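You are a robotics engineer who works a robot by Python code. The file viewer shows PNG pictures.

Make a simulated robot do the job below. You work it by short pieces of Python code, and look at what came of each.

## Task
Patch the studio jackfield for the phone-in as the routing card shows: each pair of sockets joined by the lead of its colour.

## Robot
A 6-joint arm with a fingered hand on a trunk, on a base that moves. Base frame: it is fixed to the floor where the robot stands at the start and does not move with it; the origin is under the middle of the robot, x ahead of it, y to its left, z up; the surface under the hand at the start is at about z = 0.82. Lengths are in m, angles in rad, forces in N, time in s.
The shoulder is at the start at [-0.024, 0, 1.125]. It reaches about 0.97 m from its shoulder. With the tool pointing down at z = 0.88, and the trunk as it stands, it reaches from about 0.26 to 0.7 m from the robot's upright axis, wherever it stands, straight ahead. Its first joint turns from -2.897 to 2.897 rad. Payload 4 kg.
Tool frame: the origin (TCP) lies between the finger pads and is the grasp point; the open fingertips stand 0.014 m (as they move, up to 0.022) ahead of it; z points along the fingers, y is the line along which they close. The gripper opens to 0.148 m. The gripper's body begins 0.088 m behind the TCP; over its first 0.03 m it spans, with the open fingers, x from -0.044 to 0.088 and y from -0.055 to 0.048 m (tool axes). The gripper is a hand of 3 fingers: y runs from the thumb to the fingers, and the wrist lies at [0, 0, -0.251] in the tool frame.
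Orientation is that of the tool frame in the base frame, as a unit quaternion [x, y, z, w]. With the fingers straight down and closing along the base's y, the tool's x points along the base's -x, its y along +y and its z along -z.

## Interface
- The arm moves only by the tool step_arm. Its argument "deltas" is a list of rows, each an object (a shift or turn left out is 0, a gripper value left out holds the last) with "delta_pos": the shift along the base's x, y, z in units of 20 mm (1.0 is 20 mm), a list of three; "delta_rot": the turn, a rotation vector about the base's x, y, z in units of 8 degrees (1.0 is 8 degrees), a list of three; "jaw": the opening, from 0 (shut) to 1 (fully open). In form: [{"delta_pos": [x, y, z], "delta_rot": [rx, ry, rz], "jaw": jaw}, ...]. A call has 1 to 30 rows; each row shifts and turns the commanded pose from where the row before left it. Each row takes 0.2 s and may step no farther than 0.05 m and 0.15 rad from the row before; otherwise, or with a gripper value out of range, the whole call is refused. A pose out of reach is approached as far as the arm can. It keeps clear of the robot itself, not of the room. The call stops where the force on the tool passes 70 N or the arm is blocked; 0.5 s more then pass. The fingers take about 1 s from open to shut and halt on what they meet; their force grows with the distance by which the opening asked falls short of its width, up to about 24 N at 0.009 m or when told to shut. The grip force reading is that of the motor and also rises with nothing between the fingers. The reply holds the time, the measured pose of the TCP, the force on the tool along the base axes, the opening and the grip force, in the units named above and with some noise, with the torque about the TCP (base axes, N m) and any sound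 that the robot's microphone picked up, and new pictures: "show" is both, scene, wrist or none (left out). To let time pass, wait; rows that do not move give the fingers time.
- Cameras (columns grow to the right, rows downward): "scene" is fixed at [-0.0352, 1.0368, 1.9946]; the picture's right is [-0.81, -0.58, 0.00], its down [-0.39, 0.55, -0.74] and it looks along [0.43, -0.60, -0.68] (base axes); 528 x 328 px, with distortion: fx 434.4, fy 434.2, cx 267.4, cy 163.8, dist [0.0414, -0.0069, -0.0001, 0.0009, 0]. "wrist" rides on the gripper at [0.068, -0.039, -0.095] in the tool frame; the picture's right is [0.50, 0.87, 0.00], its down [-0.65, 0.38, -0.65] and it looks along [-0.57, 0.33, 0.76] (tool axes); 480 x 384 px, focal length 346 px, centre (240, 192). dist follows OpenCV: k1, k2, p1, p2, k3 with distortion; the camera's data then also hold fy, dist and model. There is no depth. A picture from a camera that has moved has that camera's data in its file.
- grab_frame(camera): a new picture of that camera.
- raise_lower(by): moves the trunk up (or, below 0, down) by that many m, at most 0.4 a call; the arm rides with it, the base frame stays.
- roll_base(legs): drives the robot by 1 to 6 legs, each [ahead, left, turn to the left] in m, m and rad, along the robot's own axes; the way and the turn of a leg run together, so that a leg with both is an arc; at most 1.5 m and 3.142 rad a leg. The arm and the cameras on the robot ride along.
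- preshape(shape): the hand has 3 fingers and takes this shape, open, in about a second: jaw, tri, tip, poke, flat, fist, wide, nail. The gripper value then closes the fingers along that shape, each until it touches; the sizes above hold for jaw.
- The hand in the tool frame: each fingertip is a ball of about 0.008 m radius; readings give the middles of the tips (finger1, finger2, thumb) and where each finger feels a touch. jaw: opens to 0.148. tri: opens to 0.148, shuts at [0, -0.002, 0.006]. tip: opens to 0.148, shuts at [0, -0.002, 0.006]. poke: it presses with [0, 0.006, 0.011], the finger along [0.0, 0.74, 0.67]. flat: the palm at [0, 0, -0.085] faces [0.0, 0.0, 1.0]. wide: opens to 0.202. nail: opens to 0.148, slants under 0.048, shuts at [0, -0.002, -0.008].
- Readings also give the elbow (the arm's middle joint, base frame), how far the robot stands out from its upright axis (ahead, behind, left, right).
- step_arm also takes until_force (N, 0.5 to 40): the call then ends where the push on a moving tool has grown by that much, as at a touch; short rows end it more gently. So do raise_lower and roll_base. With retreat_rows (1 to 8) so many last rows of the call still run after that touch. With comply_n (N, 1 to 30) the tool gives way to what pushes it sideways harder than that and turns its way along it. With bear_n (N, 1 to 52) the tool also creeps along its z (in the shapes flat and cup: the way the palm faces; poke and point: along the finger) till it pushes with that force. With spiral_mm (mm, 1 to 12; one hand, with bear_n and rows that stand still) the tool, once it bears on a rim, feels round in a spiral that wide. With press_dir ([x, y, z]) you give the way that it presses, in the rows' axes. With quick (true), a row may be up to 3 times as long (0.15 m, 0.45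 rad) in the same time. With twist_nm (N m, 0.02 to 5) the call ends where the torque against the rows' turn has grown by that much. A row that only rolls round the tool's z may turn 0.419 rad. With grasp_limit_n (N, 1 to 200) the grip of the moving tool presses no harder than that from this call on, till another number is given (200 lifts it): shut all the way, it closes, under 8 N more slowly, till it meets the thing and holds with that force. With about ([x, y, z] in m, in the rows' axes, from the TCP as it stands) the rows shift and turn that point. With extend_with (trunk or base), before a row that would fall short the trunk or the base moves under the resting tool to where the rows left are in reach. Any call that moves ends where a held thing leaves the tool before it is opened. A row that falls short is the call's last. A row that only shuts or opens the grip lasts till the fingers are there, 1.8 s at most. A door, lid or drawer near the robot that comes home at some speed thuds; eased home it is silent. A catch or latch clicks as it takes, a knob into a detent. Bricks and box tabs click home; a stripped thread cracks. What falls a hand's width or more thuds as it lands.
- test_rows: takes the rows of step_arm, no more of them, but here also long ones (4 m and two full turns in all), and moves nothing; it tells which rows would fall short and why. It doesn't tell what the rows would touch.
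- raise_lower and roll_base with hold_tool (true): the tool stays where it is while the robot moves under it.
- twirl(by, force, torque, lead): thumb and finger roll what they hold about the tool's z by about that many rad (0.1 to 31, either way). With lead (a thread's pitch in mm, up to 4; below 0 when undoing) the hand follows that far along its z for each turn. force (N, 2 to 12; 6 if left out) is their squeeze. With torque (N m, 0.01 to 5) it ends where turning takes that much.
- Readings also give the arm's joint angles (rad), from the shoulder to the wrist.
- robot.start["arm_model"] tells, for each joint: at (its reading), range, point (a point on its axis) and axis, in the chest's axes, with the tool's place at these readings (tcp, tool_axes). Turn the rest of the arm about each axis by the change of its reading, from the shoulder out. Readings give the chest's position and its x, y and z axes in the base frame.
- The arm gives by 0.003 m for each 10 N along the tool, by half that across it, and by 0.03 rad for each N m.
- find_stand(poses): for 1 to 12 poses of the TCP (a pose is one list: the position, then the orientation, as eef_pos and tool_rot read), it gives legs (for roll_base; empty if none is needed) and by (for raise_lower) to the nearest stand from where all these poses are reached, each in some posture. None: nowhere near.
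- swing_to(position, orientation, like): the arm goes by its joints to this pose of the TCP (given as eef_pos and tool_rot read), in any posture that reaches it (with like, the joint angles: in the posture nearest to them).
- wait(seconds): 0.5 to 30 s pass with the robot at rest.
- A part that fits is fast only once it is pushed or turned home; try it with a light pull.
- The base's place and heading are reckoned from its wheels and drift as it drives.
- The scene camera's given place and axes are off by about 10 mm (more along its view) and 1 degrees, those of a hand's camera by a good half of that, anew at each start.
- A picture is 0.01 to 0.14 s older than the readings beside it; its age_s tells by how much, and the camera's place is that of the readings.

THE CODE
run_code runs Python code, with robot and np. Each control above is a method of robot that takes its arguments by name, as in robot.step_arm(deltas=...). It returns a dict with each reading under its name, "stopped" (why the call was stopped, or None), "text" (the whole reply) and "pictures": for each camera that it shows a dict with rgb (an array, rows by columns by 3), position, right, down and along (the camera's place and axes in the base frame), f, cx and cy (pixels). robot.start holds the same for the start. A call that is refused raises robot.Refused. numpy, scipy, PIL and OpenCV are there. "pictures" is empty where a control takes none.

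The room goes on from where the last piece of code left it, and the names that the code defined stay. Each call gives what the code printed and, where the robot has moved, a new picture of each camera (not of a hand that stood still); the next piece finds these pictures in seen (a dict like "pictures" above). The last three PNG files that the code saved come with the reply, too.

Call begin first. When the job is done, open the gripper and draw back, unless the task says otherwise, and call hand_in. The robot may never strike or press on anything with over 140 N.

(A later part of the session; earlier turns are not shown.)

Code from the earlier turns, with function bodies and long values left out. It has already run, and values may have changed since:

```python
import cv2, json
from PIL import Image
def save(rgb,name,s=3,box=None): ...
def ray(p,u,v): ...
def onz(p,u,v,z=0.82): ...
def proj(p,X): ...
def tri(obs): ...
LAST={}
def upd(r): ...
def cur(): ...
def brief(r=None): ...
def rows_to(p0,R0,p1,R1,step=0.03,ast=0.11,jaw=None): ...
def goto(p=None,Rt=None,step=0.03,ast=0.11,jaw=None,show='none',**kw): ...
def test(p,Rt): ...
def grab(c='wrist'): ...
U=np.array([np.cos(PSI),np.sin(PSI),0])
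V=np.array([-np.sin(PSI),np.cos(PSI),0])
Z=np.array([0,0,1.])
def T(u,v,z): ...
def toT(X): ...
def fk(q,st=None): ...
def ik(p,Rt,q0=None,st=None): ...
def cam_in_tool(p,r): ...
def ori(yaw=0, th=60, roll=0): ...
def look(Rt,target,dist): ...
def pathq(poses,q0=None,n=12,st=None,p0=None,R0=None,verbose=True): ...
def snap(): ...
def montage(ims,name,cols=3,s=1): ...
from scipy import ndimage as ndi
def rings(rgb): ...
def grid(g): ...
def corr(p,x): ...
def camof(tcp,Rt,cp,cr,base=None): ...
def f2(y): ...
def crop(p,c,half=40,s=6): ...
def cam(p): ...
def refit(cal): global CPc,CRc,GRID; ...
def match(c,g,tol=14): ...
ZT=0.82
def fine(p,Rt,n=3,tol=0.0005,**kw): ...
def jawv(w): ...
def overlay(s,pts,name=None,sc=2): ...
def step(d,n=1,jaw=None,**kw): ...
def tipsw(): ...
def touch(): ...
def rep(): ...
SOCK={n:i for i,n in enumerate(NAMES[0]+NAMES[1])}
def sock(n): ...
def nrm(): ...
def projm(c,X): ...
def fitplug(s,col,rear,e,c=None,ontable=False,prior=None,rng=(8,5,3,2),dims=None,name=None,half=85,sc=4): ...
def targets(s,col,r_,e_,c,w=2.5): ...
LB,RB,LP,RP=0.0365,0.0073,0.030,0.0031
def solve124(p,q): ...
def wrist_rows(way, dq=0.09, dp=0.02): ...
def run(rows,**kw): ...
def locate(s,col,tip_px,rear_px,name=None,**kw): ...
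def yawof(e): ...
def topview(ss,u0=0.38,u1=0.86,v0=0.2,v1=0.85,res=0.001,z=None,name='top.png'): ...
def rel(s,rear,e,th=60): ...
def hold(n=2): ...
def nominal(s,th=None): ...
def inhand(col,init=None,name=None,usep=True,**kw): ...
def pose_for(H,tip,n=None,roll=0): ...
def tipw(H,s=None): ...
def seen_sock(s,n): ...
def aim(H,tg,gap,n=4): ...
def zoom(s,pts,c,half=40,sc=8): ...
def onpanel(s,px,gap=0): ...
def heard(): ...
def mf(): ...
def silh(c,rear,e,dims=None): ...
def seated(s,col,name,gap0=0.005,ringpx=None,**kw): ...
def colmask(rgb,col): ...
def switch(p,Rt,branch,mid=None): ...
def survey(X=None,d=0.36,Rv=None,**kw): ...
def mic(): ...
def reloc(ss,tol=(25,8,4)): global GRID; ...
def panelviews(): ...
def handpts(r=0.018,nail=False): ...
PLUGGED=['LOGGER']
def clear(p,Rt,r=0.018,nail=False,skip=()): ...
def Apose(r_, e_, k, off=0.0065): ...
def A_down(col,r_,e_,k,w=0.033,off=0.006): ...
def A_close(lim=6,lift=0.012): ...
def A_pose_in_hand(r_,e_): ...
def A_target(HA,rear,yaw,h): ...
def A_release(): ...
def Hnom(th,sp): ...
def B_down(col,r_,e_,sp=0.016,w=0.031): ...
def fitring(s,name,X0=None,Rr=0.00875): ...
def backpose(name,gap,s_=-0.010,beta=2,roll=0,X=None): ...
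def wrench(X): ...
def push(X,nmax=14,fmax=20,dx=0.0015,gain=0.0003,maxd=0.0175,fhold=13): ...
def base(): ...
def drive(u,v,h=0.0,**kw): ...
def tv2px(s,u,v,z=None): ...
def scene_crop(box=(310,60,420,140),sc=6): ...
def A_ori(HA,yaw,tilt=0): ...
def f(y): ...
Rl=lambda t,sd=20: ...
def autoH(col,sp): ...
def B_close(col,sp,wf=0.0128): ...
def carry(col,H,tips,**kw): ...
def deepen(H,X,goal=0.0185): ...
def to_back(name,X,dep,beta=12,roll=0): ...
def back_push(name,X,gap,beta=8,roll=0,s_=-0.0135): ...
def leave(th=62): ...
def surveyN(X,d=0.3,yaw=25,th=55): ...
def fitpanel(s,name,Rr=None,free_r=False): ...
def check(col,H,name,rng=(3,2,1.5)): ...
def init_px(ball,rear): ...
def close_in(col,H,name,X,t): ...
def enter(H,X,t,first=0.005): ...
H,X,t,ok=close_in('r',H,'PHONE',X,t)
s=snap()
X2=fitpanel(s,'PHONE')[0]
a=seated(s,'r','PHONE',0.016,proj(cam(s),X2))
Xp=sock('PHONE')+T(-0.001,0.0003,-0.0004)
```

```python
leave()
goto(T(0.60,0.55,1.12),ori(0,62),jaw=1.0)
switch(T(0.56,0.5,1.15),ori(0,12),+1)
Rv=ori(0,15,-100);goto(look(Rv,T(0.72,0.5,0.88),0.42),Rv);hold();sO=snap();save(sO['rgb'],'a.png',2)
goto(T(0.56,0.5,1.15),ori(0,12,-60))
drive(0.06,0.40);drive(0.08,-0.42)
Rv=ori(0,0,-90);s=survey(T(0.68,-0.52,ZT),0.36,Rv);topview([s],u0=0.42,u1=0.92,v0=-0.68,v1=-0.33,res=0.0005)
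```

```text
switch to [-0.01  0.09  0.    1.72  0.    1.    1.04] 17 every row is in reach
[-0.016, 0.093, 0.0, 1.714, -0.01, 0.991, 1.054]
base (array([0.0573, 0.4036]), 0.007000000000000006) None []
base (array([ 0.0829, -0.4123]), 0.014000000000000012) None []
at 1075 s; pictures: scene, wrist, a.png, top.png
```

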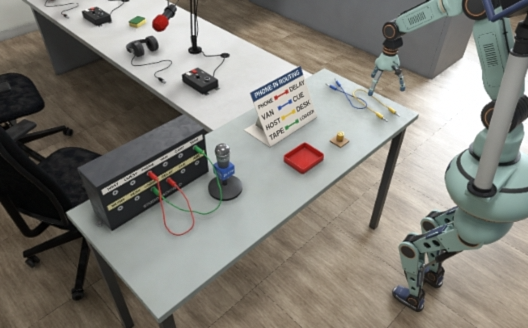

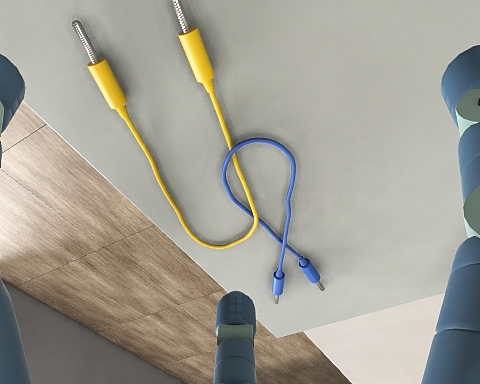

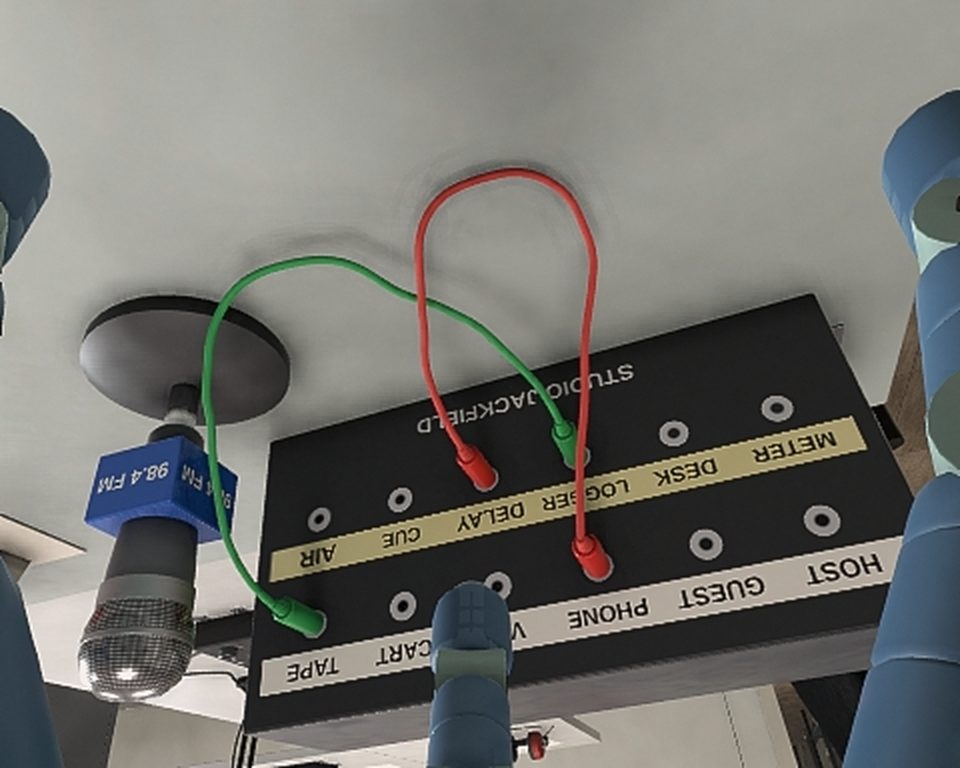

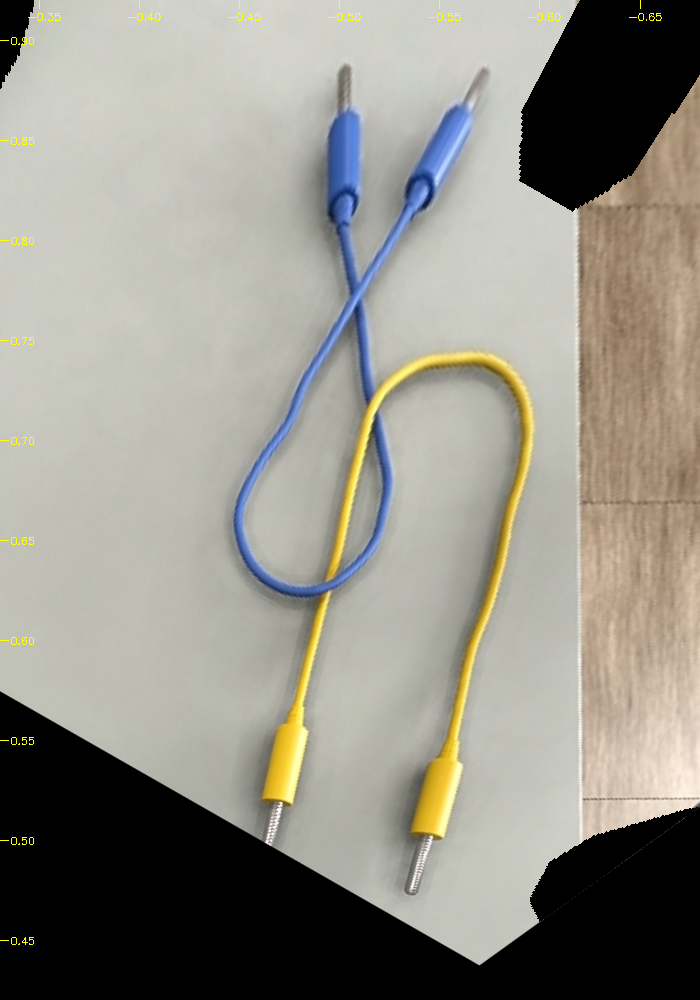

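```python
import inspect
from PIL import Image
Image.fromarray(cv2.resize(s['rgb'],None,fx=2,fy=2,interpolation=cv2.INTER_CUBIC)).save('w.png')
topview([s],0.42,0.92,-0.70,-0.25,0.0006)
```

```text
at 1075 s; pictures: w.png, top.png
```

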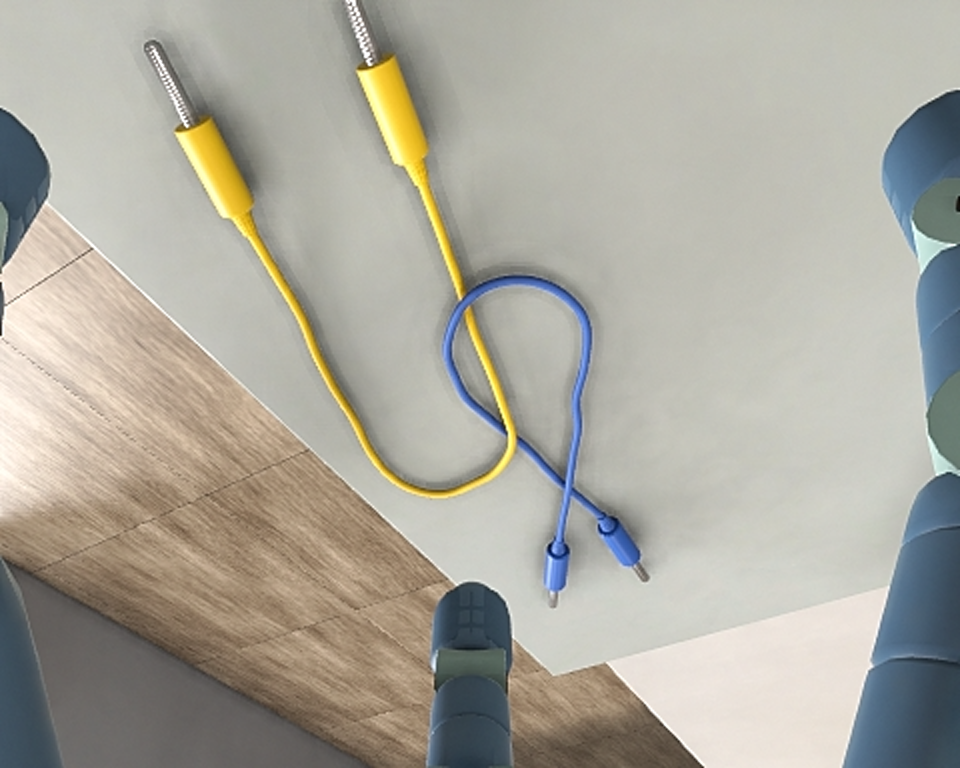

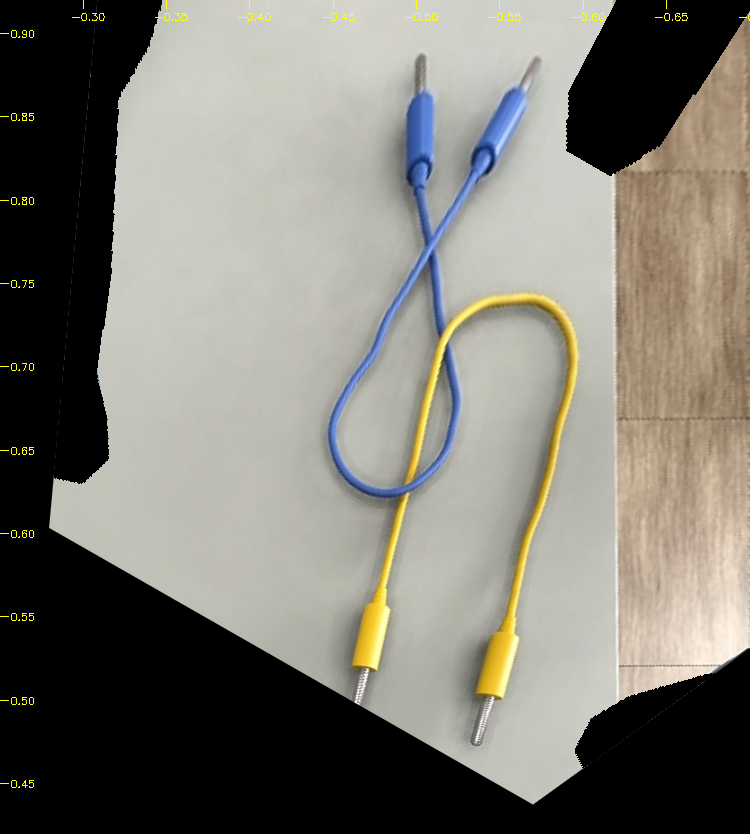

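```python
print(LAST['text'][-900:])
e=np.cos(np.radians(-28))*U+np.sin(np.radians(-28))*V
P0=T(0.712,-0.475,ZT)
for k in range(-3,3):
    p,Rt,l=Apose(P0-e*LB/2,e,k,0.002);q,er=ik(p+Z*0.02,Rt);print(k,q.round(2),round(er,5),np.degrees((Rt*cur()[1].inv()).magnitude()).round())
for n in SOCK:print(n,toT(sock(n)))
```

```text
clock: 1074.9
eef_pos: [0.4625, -0.5249, 0.9991]
tool_rot: [0.568, 0.823, 0.0, 0.001]
force: [0.5, 0.4, 0.5]
mean force: [0.18, 0.07, -0.67]
wrist_torque: [0.0, 0.02, -0.02]
width: 0.1479
grip_force: 0.1
shape: tri
fingertips: [[0.0707, 0.0411, 0.0057], [-0.071, 0.0415, 0.0055], [-0.0003, -0.0822, 0.0058]]
joint angles: [0.075, 0.318, 0.0, 1.833, 0.014, 0.855, -0.6]
elbow: [0.1835, -0.4567, 1.4437]
joints allow a turn about the tool's z of: [3.491, -2.269]
trunk travel left (down, up): [-0.275, 0.042]
robot x, y, heading: [0.0132, -0.4204, -0.153]
stands out: [0.542, 0.278, 0.356, 0.26]
chest position: [-0.0378, -0.4115, 1.13]
chest axes: [[0.9793, -0.1532, -0.1322], [0.1546, 0.988, 0.0], [0.1306, -0.0204, 0.9912]]
-3 [ 0.11  0.96  0.    1.1   0.02  0.95 -2.24] 0.0 92.0
-2 [ 0.11  0.97  0.    1.09  0.02  0.96 -3.28] 0.0 152.0
-1 [0.11 0.96 0.   1.1  0.02 0.95 1.95] 0.0 148.0
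0 [0.11 0.97 0.   1.09 0.02 0.96 0.91] 0.0 88.0
1 [ 0.11  0.96  0.    1.1   0.02  0.95 -0.14] 0.0 28.0
2 [ 0.11  0.97  0.    1.09  0.02  0.96 -1.19] 0.0 32.0
HOST [0.7944 0.6706 0.9754]
GUEST [0.7944 0.6062 0.9754]
PHONE [0.7944 0.5418 0.9754]
VAN [0.7944 0.4775 0.9754]
CART [0.7943 0.4131 0.9754]
TAPE [0.7943 0.3488 0.9754]
METER [0.7944 0.6706 0.9001]
DESK [0.7944 0.6062 0.9001]
LOGGER [0.7944 0.5418 0.9001]
DELAY [0.7944 0.4775 0.9001]
CUE [0.7943 0.4131 0.9001]
AIR [0.7943 0.3488 0.9001]
at 1075 s; pictures: none, as the robot has not moved
```

```python
p,Rt,l=Apose(P0-e*LB/2,e,1,0.002)
step(Z*0,1,jaw=0.0,grasp_limit_n=5)
goto(np.r_[p[:2],0.93],Rt);goto(np.r_[p[:2],ZT+0.014+0.025],Rt,step=0.015,until_force=4);hold(2);rep()
s=snap();im=topview([s],0.60,0.86,-0.62,-0.36,0.0004,name=None)
cv2.circle(im,(int((-0.36+0.475)/0.0004),int((0.86-0.712)/0.0004)),5,(255,0,0),1)
Image.fromarray(im).save('top.png')
```

```text
w 0.0002 gf 5.2 F [0.1, 0.32, -0.06] z 0.8602 tips [[0.0065, 0.0019, 0.0068], [-0.0062, 0.0036, 0.007], [0.0002, -0.0078, 0.006]] [] [0.8534 0.8532 0.8542] None
at 1087 s; pictures: scene, wrist, top.png
```

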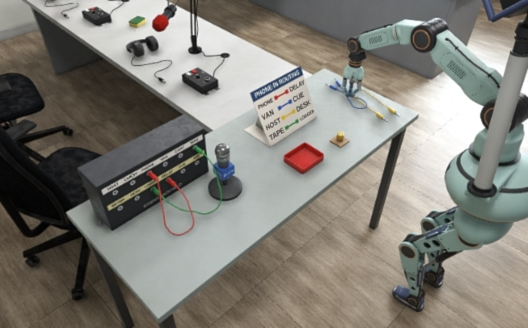

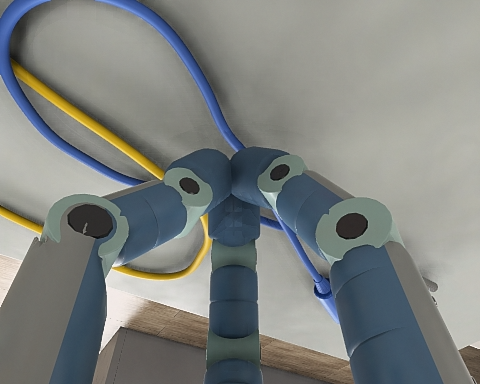

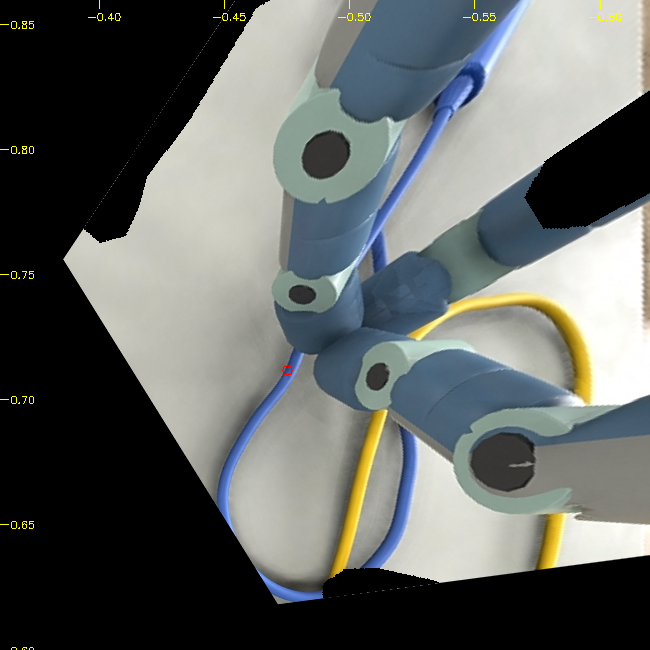

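```python
step(-Z*0.028,20,until_force=2.0);hold();rep()
dd=-(np.cos(np.radians(-28))*U+np.sin(np.radians(-28))*V)
step(dd*0.06,15,until_force=8);hold();rep()
s=snap();topview([s],0.52,0.88,-0.63,-0.33,0.0005);
```

```text
w 0.0002 gf 5.3 F [0.06, -0.05, 0.56] z 0.8374 tips [[0.006, 0.0007, 0.0061], [-0.0044, 0.0025, 0.0055], [0.0002, -0.0078, 0.006]] [] [0.8313 0.8319 0.8314] None
w 0.0002 gf 5.1 F [-0.06, 0.19, 0.4] z 0.8386 tips [[0.0052, 0.0028, 0.0069], [-0.0044, 0.0025, 0.0055], [0.0002, -0.0078, 0.006]] [] [0.8317 0.8331 0.8326] None
at 1096 s; pictures: scene, wrist, top.png
```

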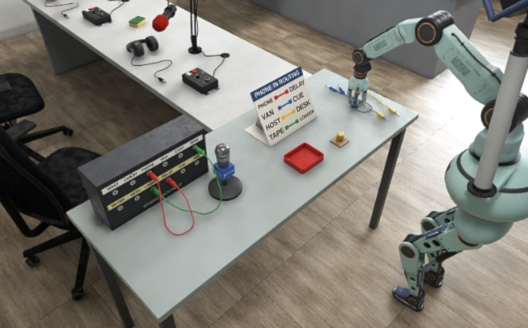

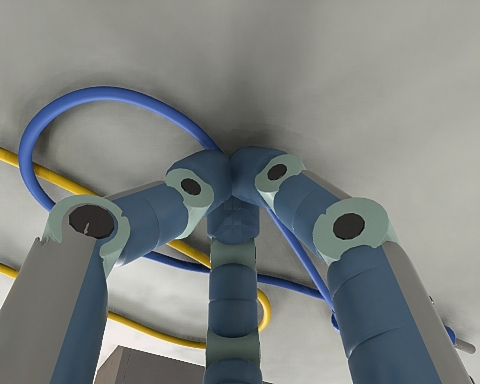

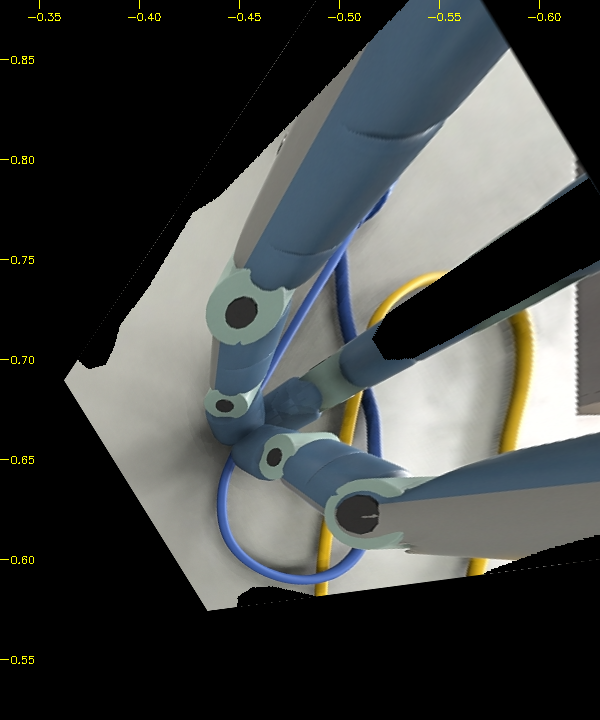

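```python
step(-Z*0.004,5,until_force=1.5);hold();rep()
dd=-(np.cos(np.radians(-34))*U+np.sin(np.radians(-34))*V)
for i in range(2):
    step(dd*0.05-Z*0.0004,12,until_force=8);hold();rep()
s=snap();topview([s],0.50,0.88,-0.63,-0.30,0.0005);
```

```text
w 0.0002 gf 4.9 F [0.34, 0.2, 0.79] z 0.8384 tips [[0.0052, 0.0028, 0.0069], [-0.0044, 0.0025, 0.0055], [0.0002, -0.0078, 0.006]] [] [0.8315 0.8329 0.8324] None
w 0.0002 gf 4.5 F [0.94, -0.63, 2.5] z 0.8381 tips [[0.0052, 0.0028, 0.0069], [-0.0044, 0.0025, 0.0055], [0.0002, -0.0072, 0.0066]] [] [0.8312 0.8326 0.8315] None
w 0.0002 gf 4.3 F [-0.26, 0.1, -0.23] z 0.8374 tips [[0.0052, 0.0028, 0.0069], [-0.0049, 0.0034, 0.0068], [0.0002, -0.0072, 0.0066]] [] [0.8305 0.8306 0.8308] None
at 1104 s; pictures: scene, wrist, top.png
```

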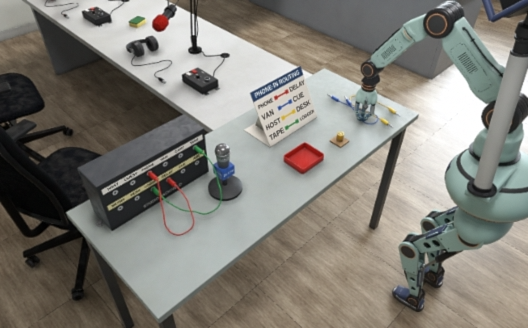

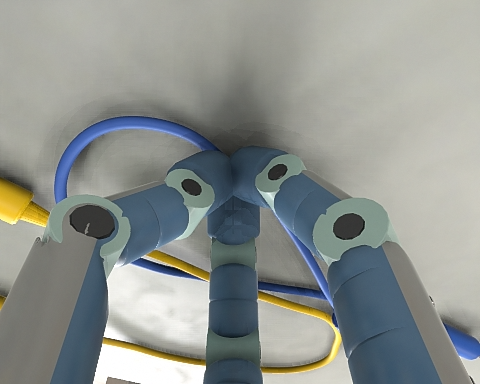

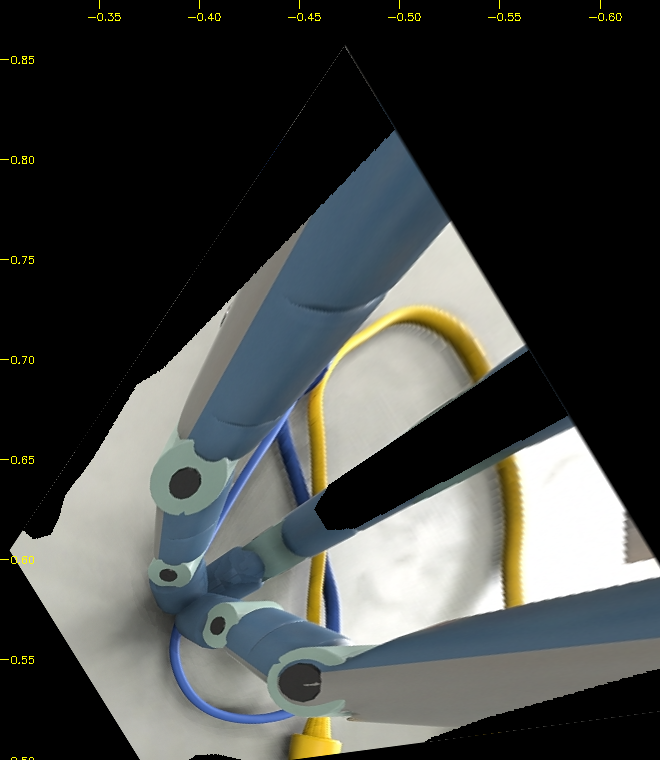

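```python
step(Z*0.04,8);step(Z*0,1,jaw=0.3,grasp_limit_n=200)
s=survey(T(0.66,-0.46,ZT),0.30,ori(0,0,-90))
Image.fromarray(cv2.resize(s['rgb'],None,fx=2,fy=2,interpolation=cv2.INTER_CUBIC)).save('w.png')
topview([s],0.42,0.86,-0.65,-0.30,0.0005);
```

```text
at 1111 s; pictures: scene, wrist, w.png, top.png
```

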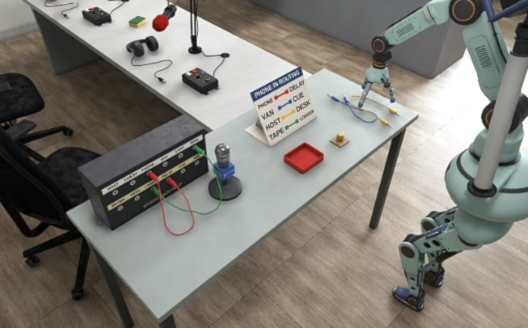

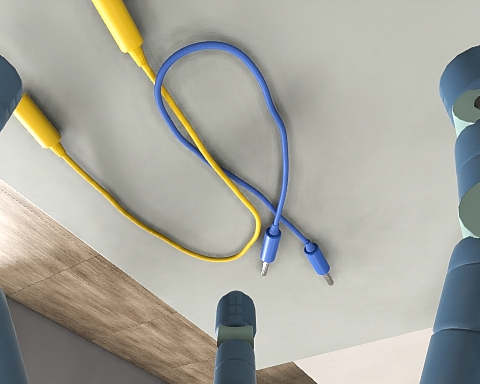

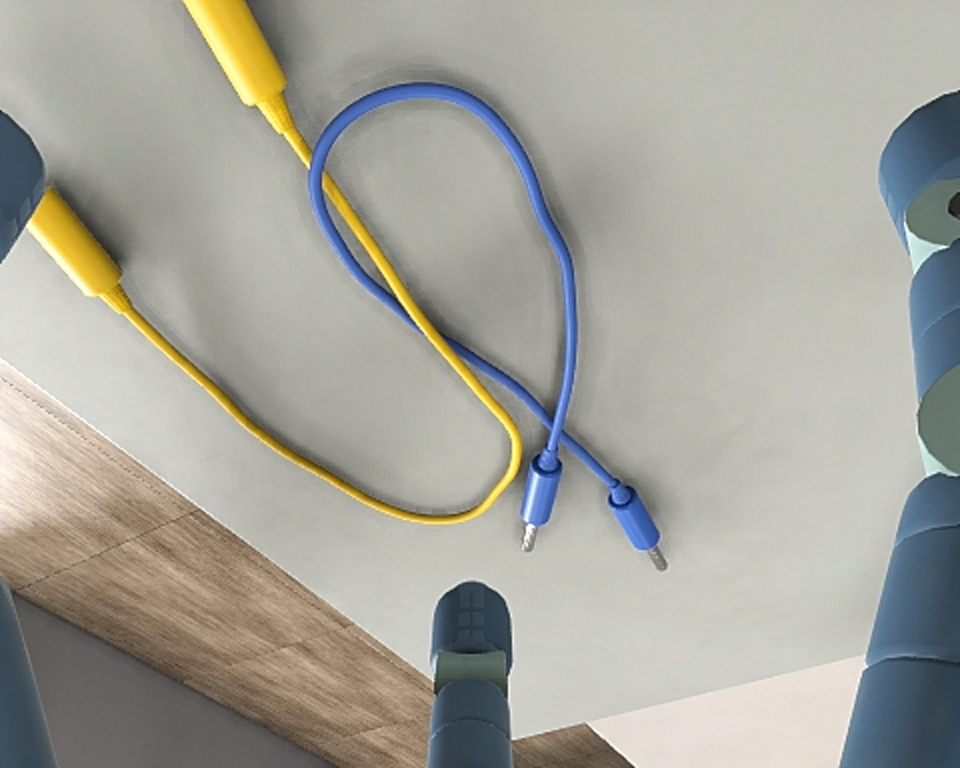

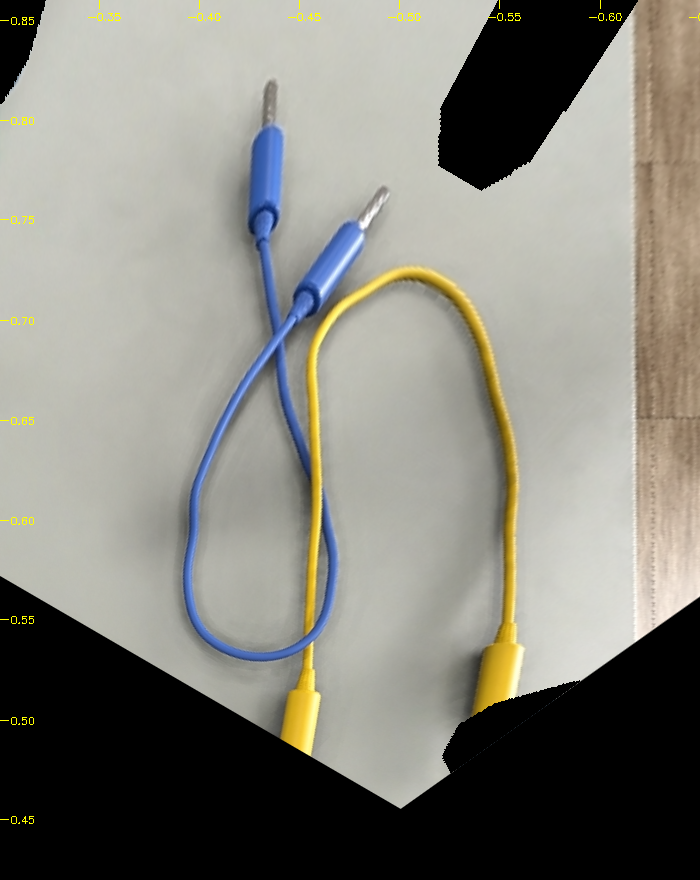

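```python
def dirv(a):return np.cos(np.radians(a))*U+np.sin(np.radians(a))*V
def bestk(r_,e_,off,ks=range(-3,3),q7=None):
    out=[]
    for k in ks:
        p,Rt,l=Apose(r_,e_,k,off);a=(Rt*cur()[1].inv()).magnitude();out.append((a,k))
    return min(out)[1]
def drag(P0,yaw,d,k=None):
    e=dirv(yaw);k=bestk(P0,e,0.002) if k is None else k
    p,Rt,l=Apose(P0-e*LB/2,e,k,0.002)
    if LAST['shape']!='tri':upd(robot.preshape(shape='tri'))
    step(Z*0,1,jaw=0.0,grasp_limit_n=5)
    goto(np.r_[p[:2],0.90],Rt);fine(np.r_[p[:2],ZT+0.014+0.016],Rt,step=0.012,until_force=4)
    step(-Z*0.02,16,until_force=2.0);hold();rep()
    step(d-Z*0.0004,max(4,int(np.linalg.norm(d)/0.004)),until_force=8);hold();rep()
    step(Z*0.04,8);step(Z*0,1,jaw=0.3,grasp_limit_n=200)
drag(T(0.672,-0.4575,ZT),-3,-0.012*U-0.042*V)
s=survey(T(0.68,-0.46,ZT),0.28,ori(0,0,-90))
topview([s],0.48,0.86,-0.65,-0.33,0.0005);
```

```text
w 0.0003 gf 5.4 F [0.08, 0.39, 1.28] z 0.8367 tips [[0.0073, 0.0025, 0.0056], [-0.0047, 0.004, 0.007], [-0.0004, -0.0071, 0.0069]] [] [0.8311 0.8297 0.8298] None
w 0.0003 gf 4.8 F [-0.23, -0.19, 0.42] z 0.8384 tips [[0.0073, 0.0035, 0.0074], [-0.0047, 0.004, 0.007], [-0.0004, -0.0071, 0.0069]] [] [0.831  0.8314 0.8315] None
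at 1135 s; pictures: scene, wrist, top.png
```

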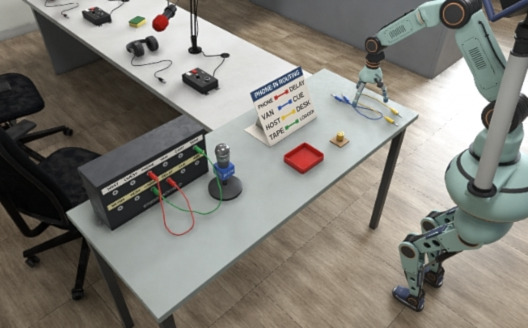

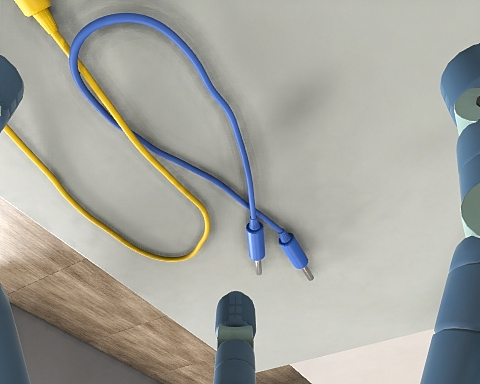

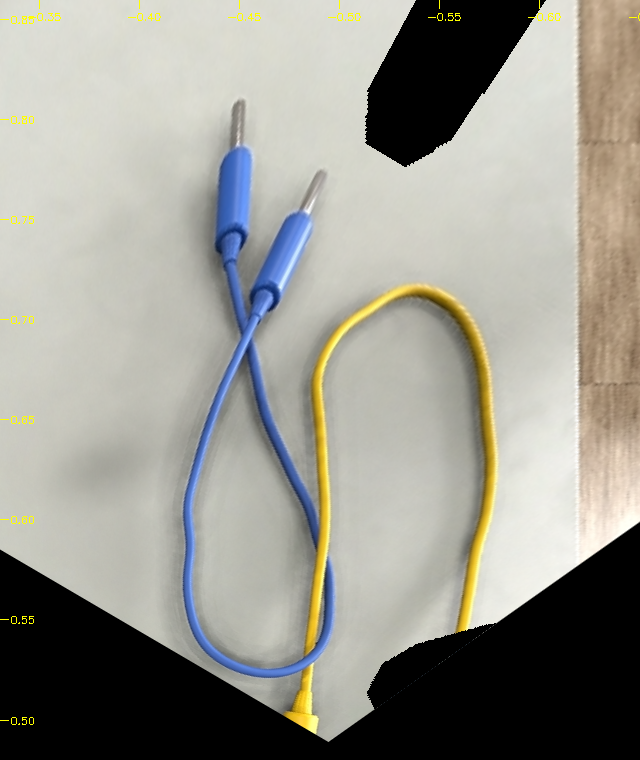

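```python
rL,eL,info=locate(s,'b',(311,279),(285,237));i1=info['im']
def drag(P0,yaw,d,k=None,h=0.004):
    e=dirv(yaw);k=bestk(P0,e,0.002) if k is None else k
    p,Rt,l=Apose(P0-e*LB/2,e,k,0.002)
    if LAST['shape']!='tri':upd(robot.preshape(shape='tri'))
    step(Z*0,1,jaw=0.0,grasp_limit_n=5)
    goto(np.r_[p[:2],0.90],Rt);fine(np.r_[p[:2],ZT+0.014+0.012+h],Rt,step=0.012,until_force=4)
    step(-Z*0.02,16,until_force=2.0);hold();rep()
    step(d-Z*0.0004,max(4,int(np.linalg.norm(d)/0.004)),until_force=8);hold();rep()
    step(Z*0.04,8);step(Z*0,1,jaw=0.3,grasp_limit_n=200)
drag(rL+eL*LB*0.45,yawof(eL),-0.008*U+0.042*V,h=0.0146)
s=survey(T(0.70,-0.45,ZT),0.26,ori(0,0,-90))
im=topview([s],0.50,0.86,-0.62,-0.33,0.0005,name=None)
Image.fromarray(im).save('top.png');Image.fromarray(i1).save('a.png')
```

```text
rear [ 0.7353 -0.4439  0.8273] yaw -3.0 len 0.0699 43 0.27
w 0.0 gf 5.1 F [0.14, 0.33, 0.36] z 0.8515 tips [[0.0058, 0.0027, 0.0064], [-0.0061, 0.0023, 0.0068], [0.0005, -0.0081, 0.0058]] [] [0.8451 0.8447 0.8457] None
w 0.0 gf 4.7 F [-0.01, -0.08, 0.1] z 0.8518 tips [[0.0058, 0.0027, 0.0064], [-0.0061, 0.0023, 0.0068], [0.0005, -0.0081, 0.0058]] [] [0.8454 0.845  0.846 ] None
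at 1159 s; pictures: scene, wrist, top.png, a.png
```

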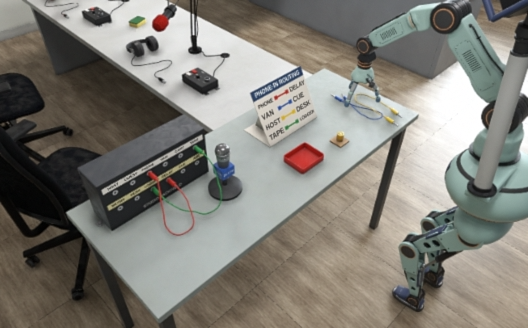

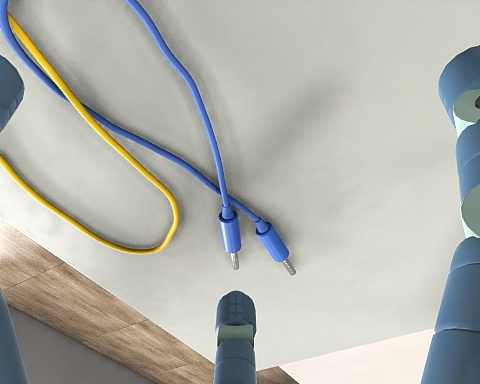

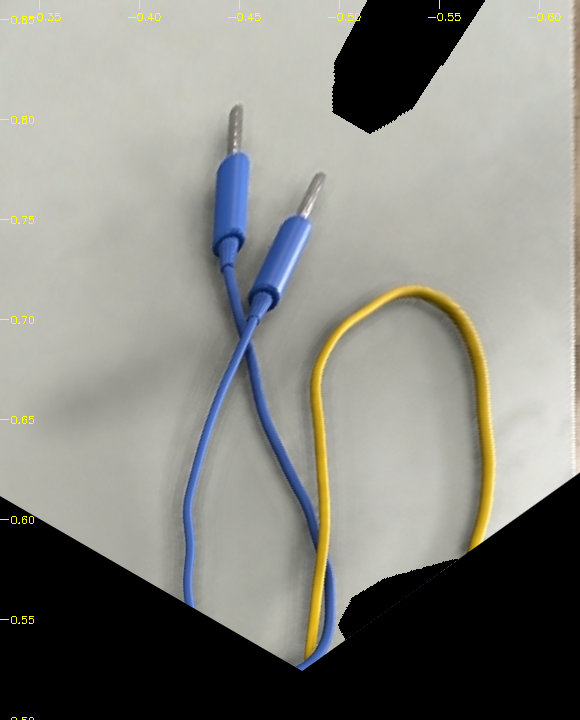

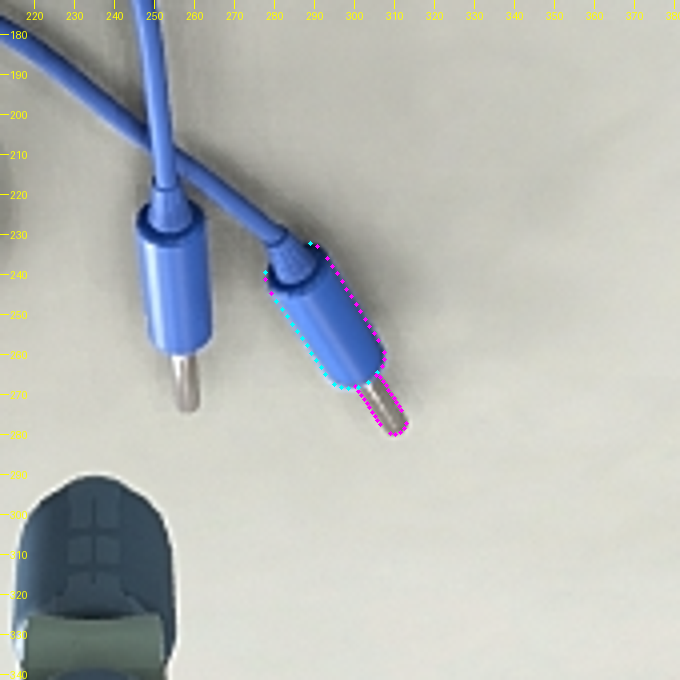

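```python
h=cv2.cvtColor(s['rgb'],cv2.COLOR_RGB2HSV)
print(h[238,216:246]);print('finger',h[305,225:250:4],h[100,455:480:4])
def drag(P0,yaw,d,k=None,h=0.004):
    e=dirv(yaw);k=bestk(P0,e,0.002) if k is None else k
    p,Rt,l=Apose(P0-e*LB/2,e,k,0.002)
    if LAST['shape']!='tri':upd(robot.preshape(shape='tri'))
    step(Z*0,1,jaw=0.0,grasp_limit_n=5)
    goto(np.r_[p[:2],0.90],Rt);fine(np.r_[p[:2],ZT+0.014+0.008+h],Rt,step=0.012,until_force=4)
    step(-Z*0.014,14,until_force=2.0);print(LAST['stopped']);hold();rep()
    step(Z*0,4,bear_n=2);rep()
    step(d,max(4,int(np.linalg.norm(d)/0.004)),bear_n=2);rep()
    step(Z*0.04,8);step(Z*0,1,jaw=0.3,grasp_limit_n=200)
drag(rL+eL*LB*0.45,yawof(eL),-0.008*U+0.042*V,h=0.0146)
s=survey(T(0.70,-0.45,ZT),0.26,ori(0,0,-90))
im=topview([s],0.50,0.86,-0.62,-0.33,0.0005)
```

```text
[[ 26  11 162]
 [ 30   9 162]
 [ 26  11 159]
 [ 26  11 156]
 [ 30   2 155]
 [111  36 170]
 [111  84 183]
 [110  86 222]
 [107  55 255]
 [107  54 255]
 [111  97 226]
 [111 123 210]
 [111 128 215]
 [111 140 199]
 [111 144 188]
 [111 137 186]
 [111 136 182]
 [111 146 171]
 [111 158 163]
 [111 171 154]
 [111 174 148]
 [111 176 139]
 [111 166 132]
 [112 148 117]
 [112  79 126]
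 [114  18 139]
 [ 30   8 133]
 [ 30  11 136]
 [ 30  13 138]
 [ 30  11 141]]
finger [[103  99  72]
 [103  98  73]
 [103  92  80]
 [103  90  82]
 [102 102  75]
 [103  97  79]
 [102  87  79]] [[102  93 145]
 [ 75  37 124]
 [ 75  37 123]
 [ 76  39 124]
 [ 73  40 120]
 [ 74  34  83]
 [ 30   5  47]]
stopped in row 9: the force on the tool changed by as much as was asked; the commanded pose now lies on the row's line, as far along as the tool got
w 0.0 gf 5.0 F [0.21, -0.15, 0.25] z 0.8514 tips [[0.0054, 0.0035, 0.0074], [-0.006, 0.0032, 0.007], [0.0002, -0.0088, 0.0058]] [] [0.844  0.8444 0.8456] None
w 0.0 gf 4.8 F [-0.11, 0.07, 2.06] z 0.8511 tips [[0.0054, 0.0035, 0.0074], [-0.006, 0.0032, 0.007], [0.0002, -0.0088, 0.0058]] [] [0.8437 0.8441 0.8453] None
w 0.0 gf 4.8 F [0.1, 0.2, 0.7] z 0.8485 tips [[0.0054, 0.0035, 0.0074], [-0.006, 0.0032, 0.007], [0.0002, -0.0088, 0.0058]] [] [0.8411 0.8415 0.8427] None
at 1183 s; pictures: scene, wrist, top.png
```

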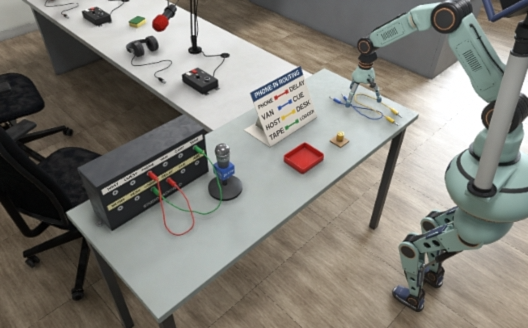

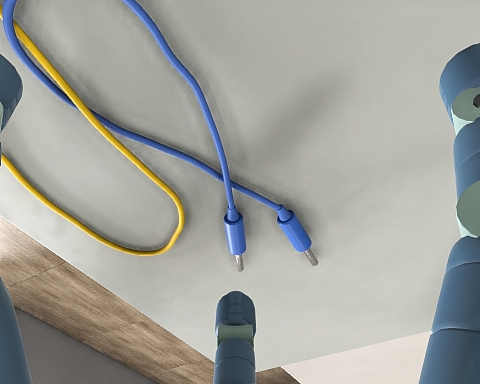

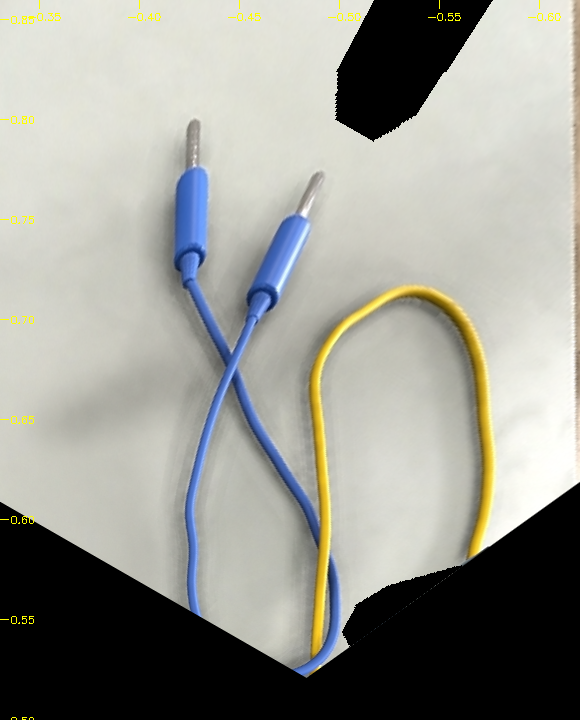

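```python
def colmask(rgb,col):
    h=cv2.cvtColor(rgb,cv2.COLOR_RGB2HSV).astype(int);H,S_,V_=h[...,0],h[...,1],h[...,2]
    if col=='g':return (H>45)&(H<80)&(S_>50)&(V_>25)
    if col=='r':return ((H<8)|(H>170))&(S_>70)&(V_>35)
    if col=='y':return (H>17)&(H<33)&(S_>110)&(V_>45)
    if col=='b':return (H>106)&(H<122)&(S_>50)&(V_>30)
    if col=='f':return ndi.binary_opening((H>92)&(H<107)&(S_>60)&(S_<165)&(V_>25)&(V_<230),iterations=1)
rR,eR,info=locate(s,'b',(241,270),(233,217));i1=info['im']
for k in range(-3,3):
    p,Rt,l=Apose(rR,eR,k,0.006);q,er=ik(p+Z*0.02,Rt);print(k,'lone',round(yawof(l)),q.round(2),round(er,5),np.degrees((Rt*cur()[1].inv()).magnitude()).round())
m=np.dstack([colmask(s['rgb'],'y')*255,colmask(s['rgb'],'f')*255,colmask(s['rgb'],'b')*255]).astype(np.uint8)
montage([i1,cv2.resize(m,(680,680))],'a.png',2,0.8)
```

```text
rear [ 0.7068 -0.4584  0.8273] yaw -24.7 len 0.0674 58 0.48
-3 lone 65 [ 0.1   0.99  0.    1.04  0.02  0.98 -2.29] 0.0 95.0
-2 lone -115 [ 0.09  1.    0.    1.01  0.01  1.   -3.31] 0.0 155.0
-1 lone 65 [0.1  0.99 0.   1.04 0.02 0.98 1.9 ] 0.0 145.0
0 lone -115 [0.09 1.   0.   1.01 0.01 1.   0.88] 0.0 85.0
1 lone 65 [ 0.1   0.99  0.    1.04  0.02  0.98 -0.19] 0.0 25.0
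2 lone -115 [ 0.09  1.    0.    1.01  0.01  1.   -1.22] 0.0 35.0
at 1183 s; pictures: a.png
```

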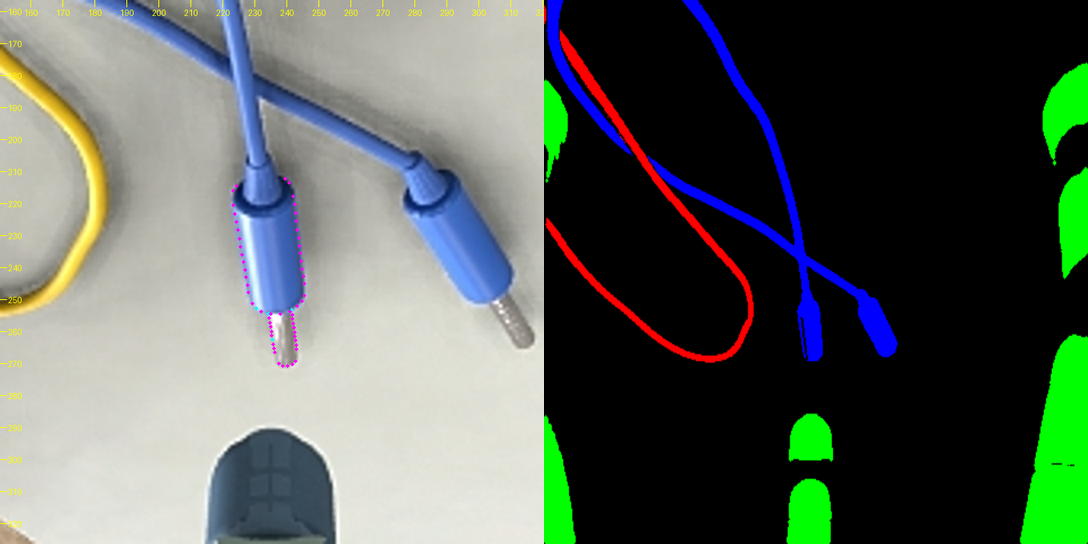

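```python
r_,e_=A_down('b',rR,eR,1)
```

```text
[ 0.7056 -0.4574  0.8273] -24.72020451730588 54 0.53
w 0.0327 gf 0.1 F [0.6, 0.7, 0.3] z 0.8274 tips [[0.0209, 0.0116, -0.008], [-0.0206, 0.0122, -0.0075], [-0.0005, -0.0241, -0.0079]] ['touch: [[0.0419, 0.0235, -0.0072], -, -]'] [0.8354 0.8347 0.8355] stopped in row 10: the force on the tool changed by as much as was asked; the commanded pose now lies on the row's line, as far along as the tool got
at 1197 s; pictures: scene, wrist, a.png
```

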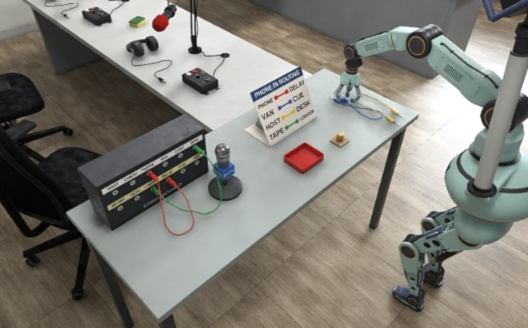

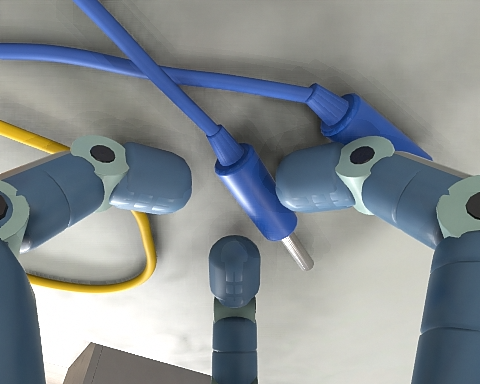

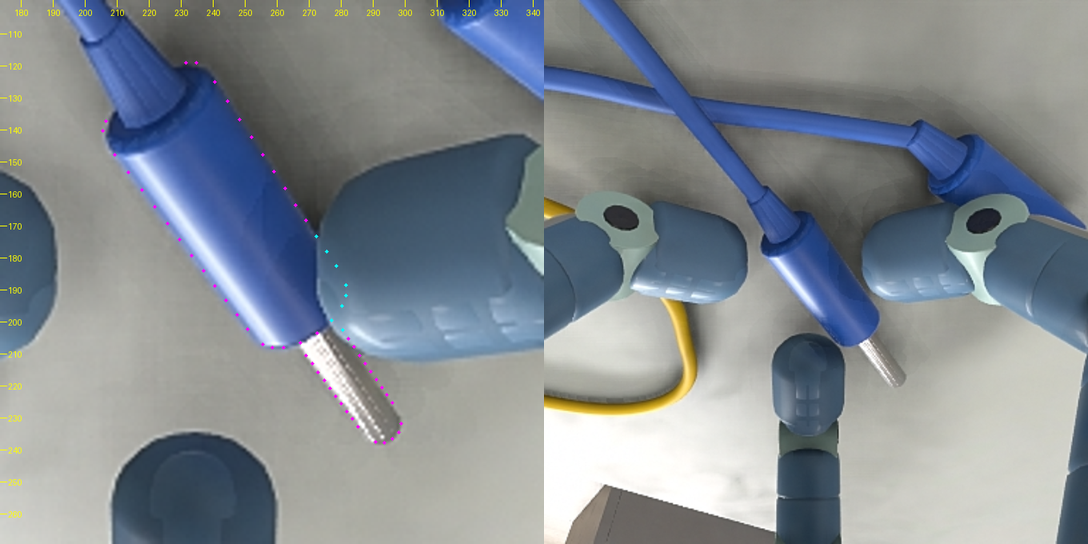

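```python
step(Z*0.04,6)
upd(robot.preshape(shape='tri'))
s=survey(T(0.71,-0.45,ZT),0.24,ori(0,0,-90))
im=topview([s],0.62,0.84,-0.55,-0.36,0.0003)
```

```text
at 1203 s; pictures: scene, wrist, top.png
```

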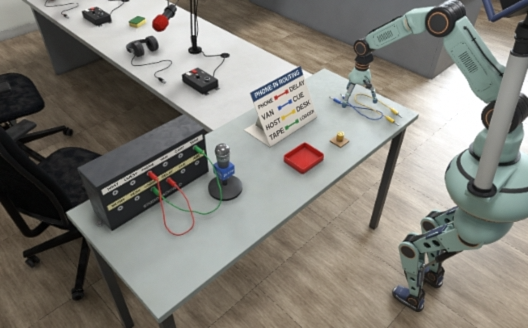

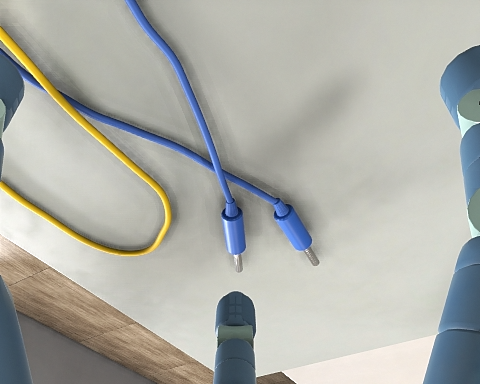

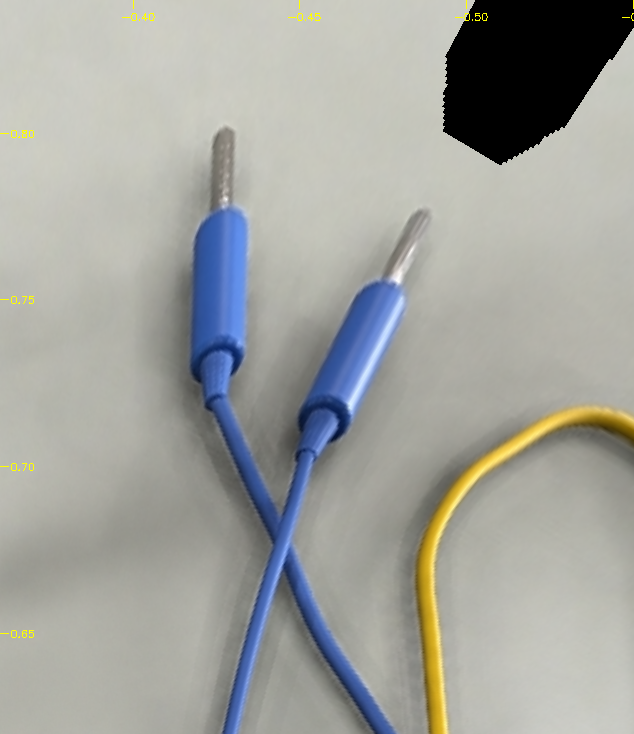

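```python
e=dirv(0)
for k in range(-3,3):
    p,Rt,l=Apose(T(0.752,-0.4465,ZT)-e*LB/2,e,k,0.0);print(k,round(yawof(l)),np.degrees((Rt*cur()[1].inv()).magnitude()).round())
ks=[k for k in range(-3,3) if Apose(T(0.752,-0.4465,ZT),e,k,0)[2]@V<0]
k=bestk(T(0.752,-0.4465,ZT),e,0,ks);p,Rt,l=Apose(T(0.752,-0.4465,ZT)-e*LB/2,e,k,0.0)
step(Z*0,1,jaw=0.0,grasp_limit_n=5)
goto(np.r_[p[:2],0.89],Rt);fine(np.r_[p[:2],0.858],Rt,step=0.012,until_force=4)
step(-Z*0.0205,16,until_force=2.0);print(LAST['stopped']);hold();rep()
if LAST['eef_pos'][2]<0.842:
    step(V*0.04-U*0.004,12,until_force=5);hold();rep()
    step(-V*0.004,1)
step(Z*0.04,8);step(Z*0,1,jaw=0.3,grasp_limit_n=200)
s=survey(T(0.71,-0.45,ZT),0.24,ori(0,0,-90))
im=topview([s],0.62,0.84,-0.55,-0.34,0.0003)
```

```text
-3 90 120.0
-2 -90 180.0
-1 90 120.0
0 -90 60.0
1 90 0.0
2 -90 60.0
None
w 0.0002 gf 5.5 F [0.09, 0.05, 0.09] z 0.8375 tips [[0.0056, 0.004, 0.0067], [-0.0074, 0.0043, 0.0067], [0.0004, -0.0068, 0.0073]] [] [0.8308 0.8308 0.8302] None
w 0.0002 gf 4.4 F [-0.07, -0.17, -0.05] z 0.8372 tips [[0.0056, 0.004, 0.0067], [-0.0074, 0.0043, 0.0067], [0.0004, -0.0068, 0.0073]] [] [0.8305 0.8305 0.8299] None
at 1229 s; pictures: scene, wrist, top.png
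```

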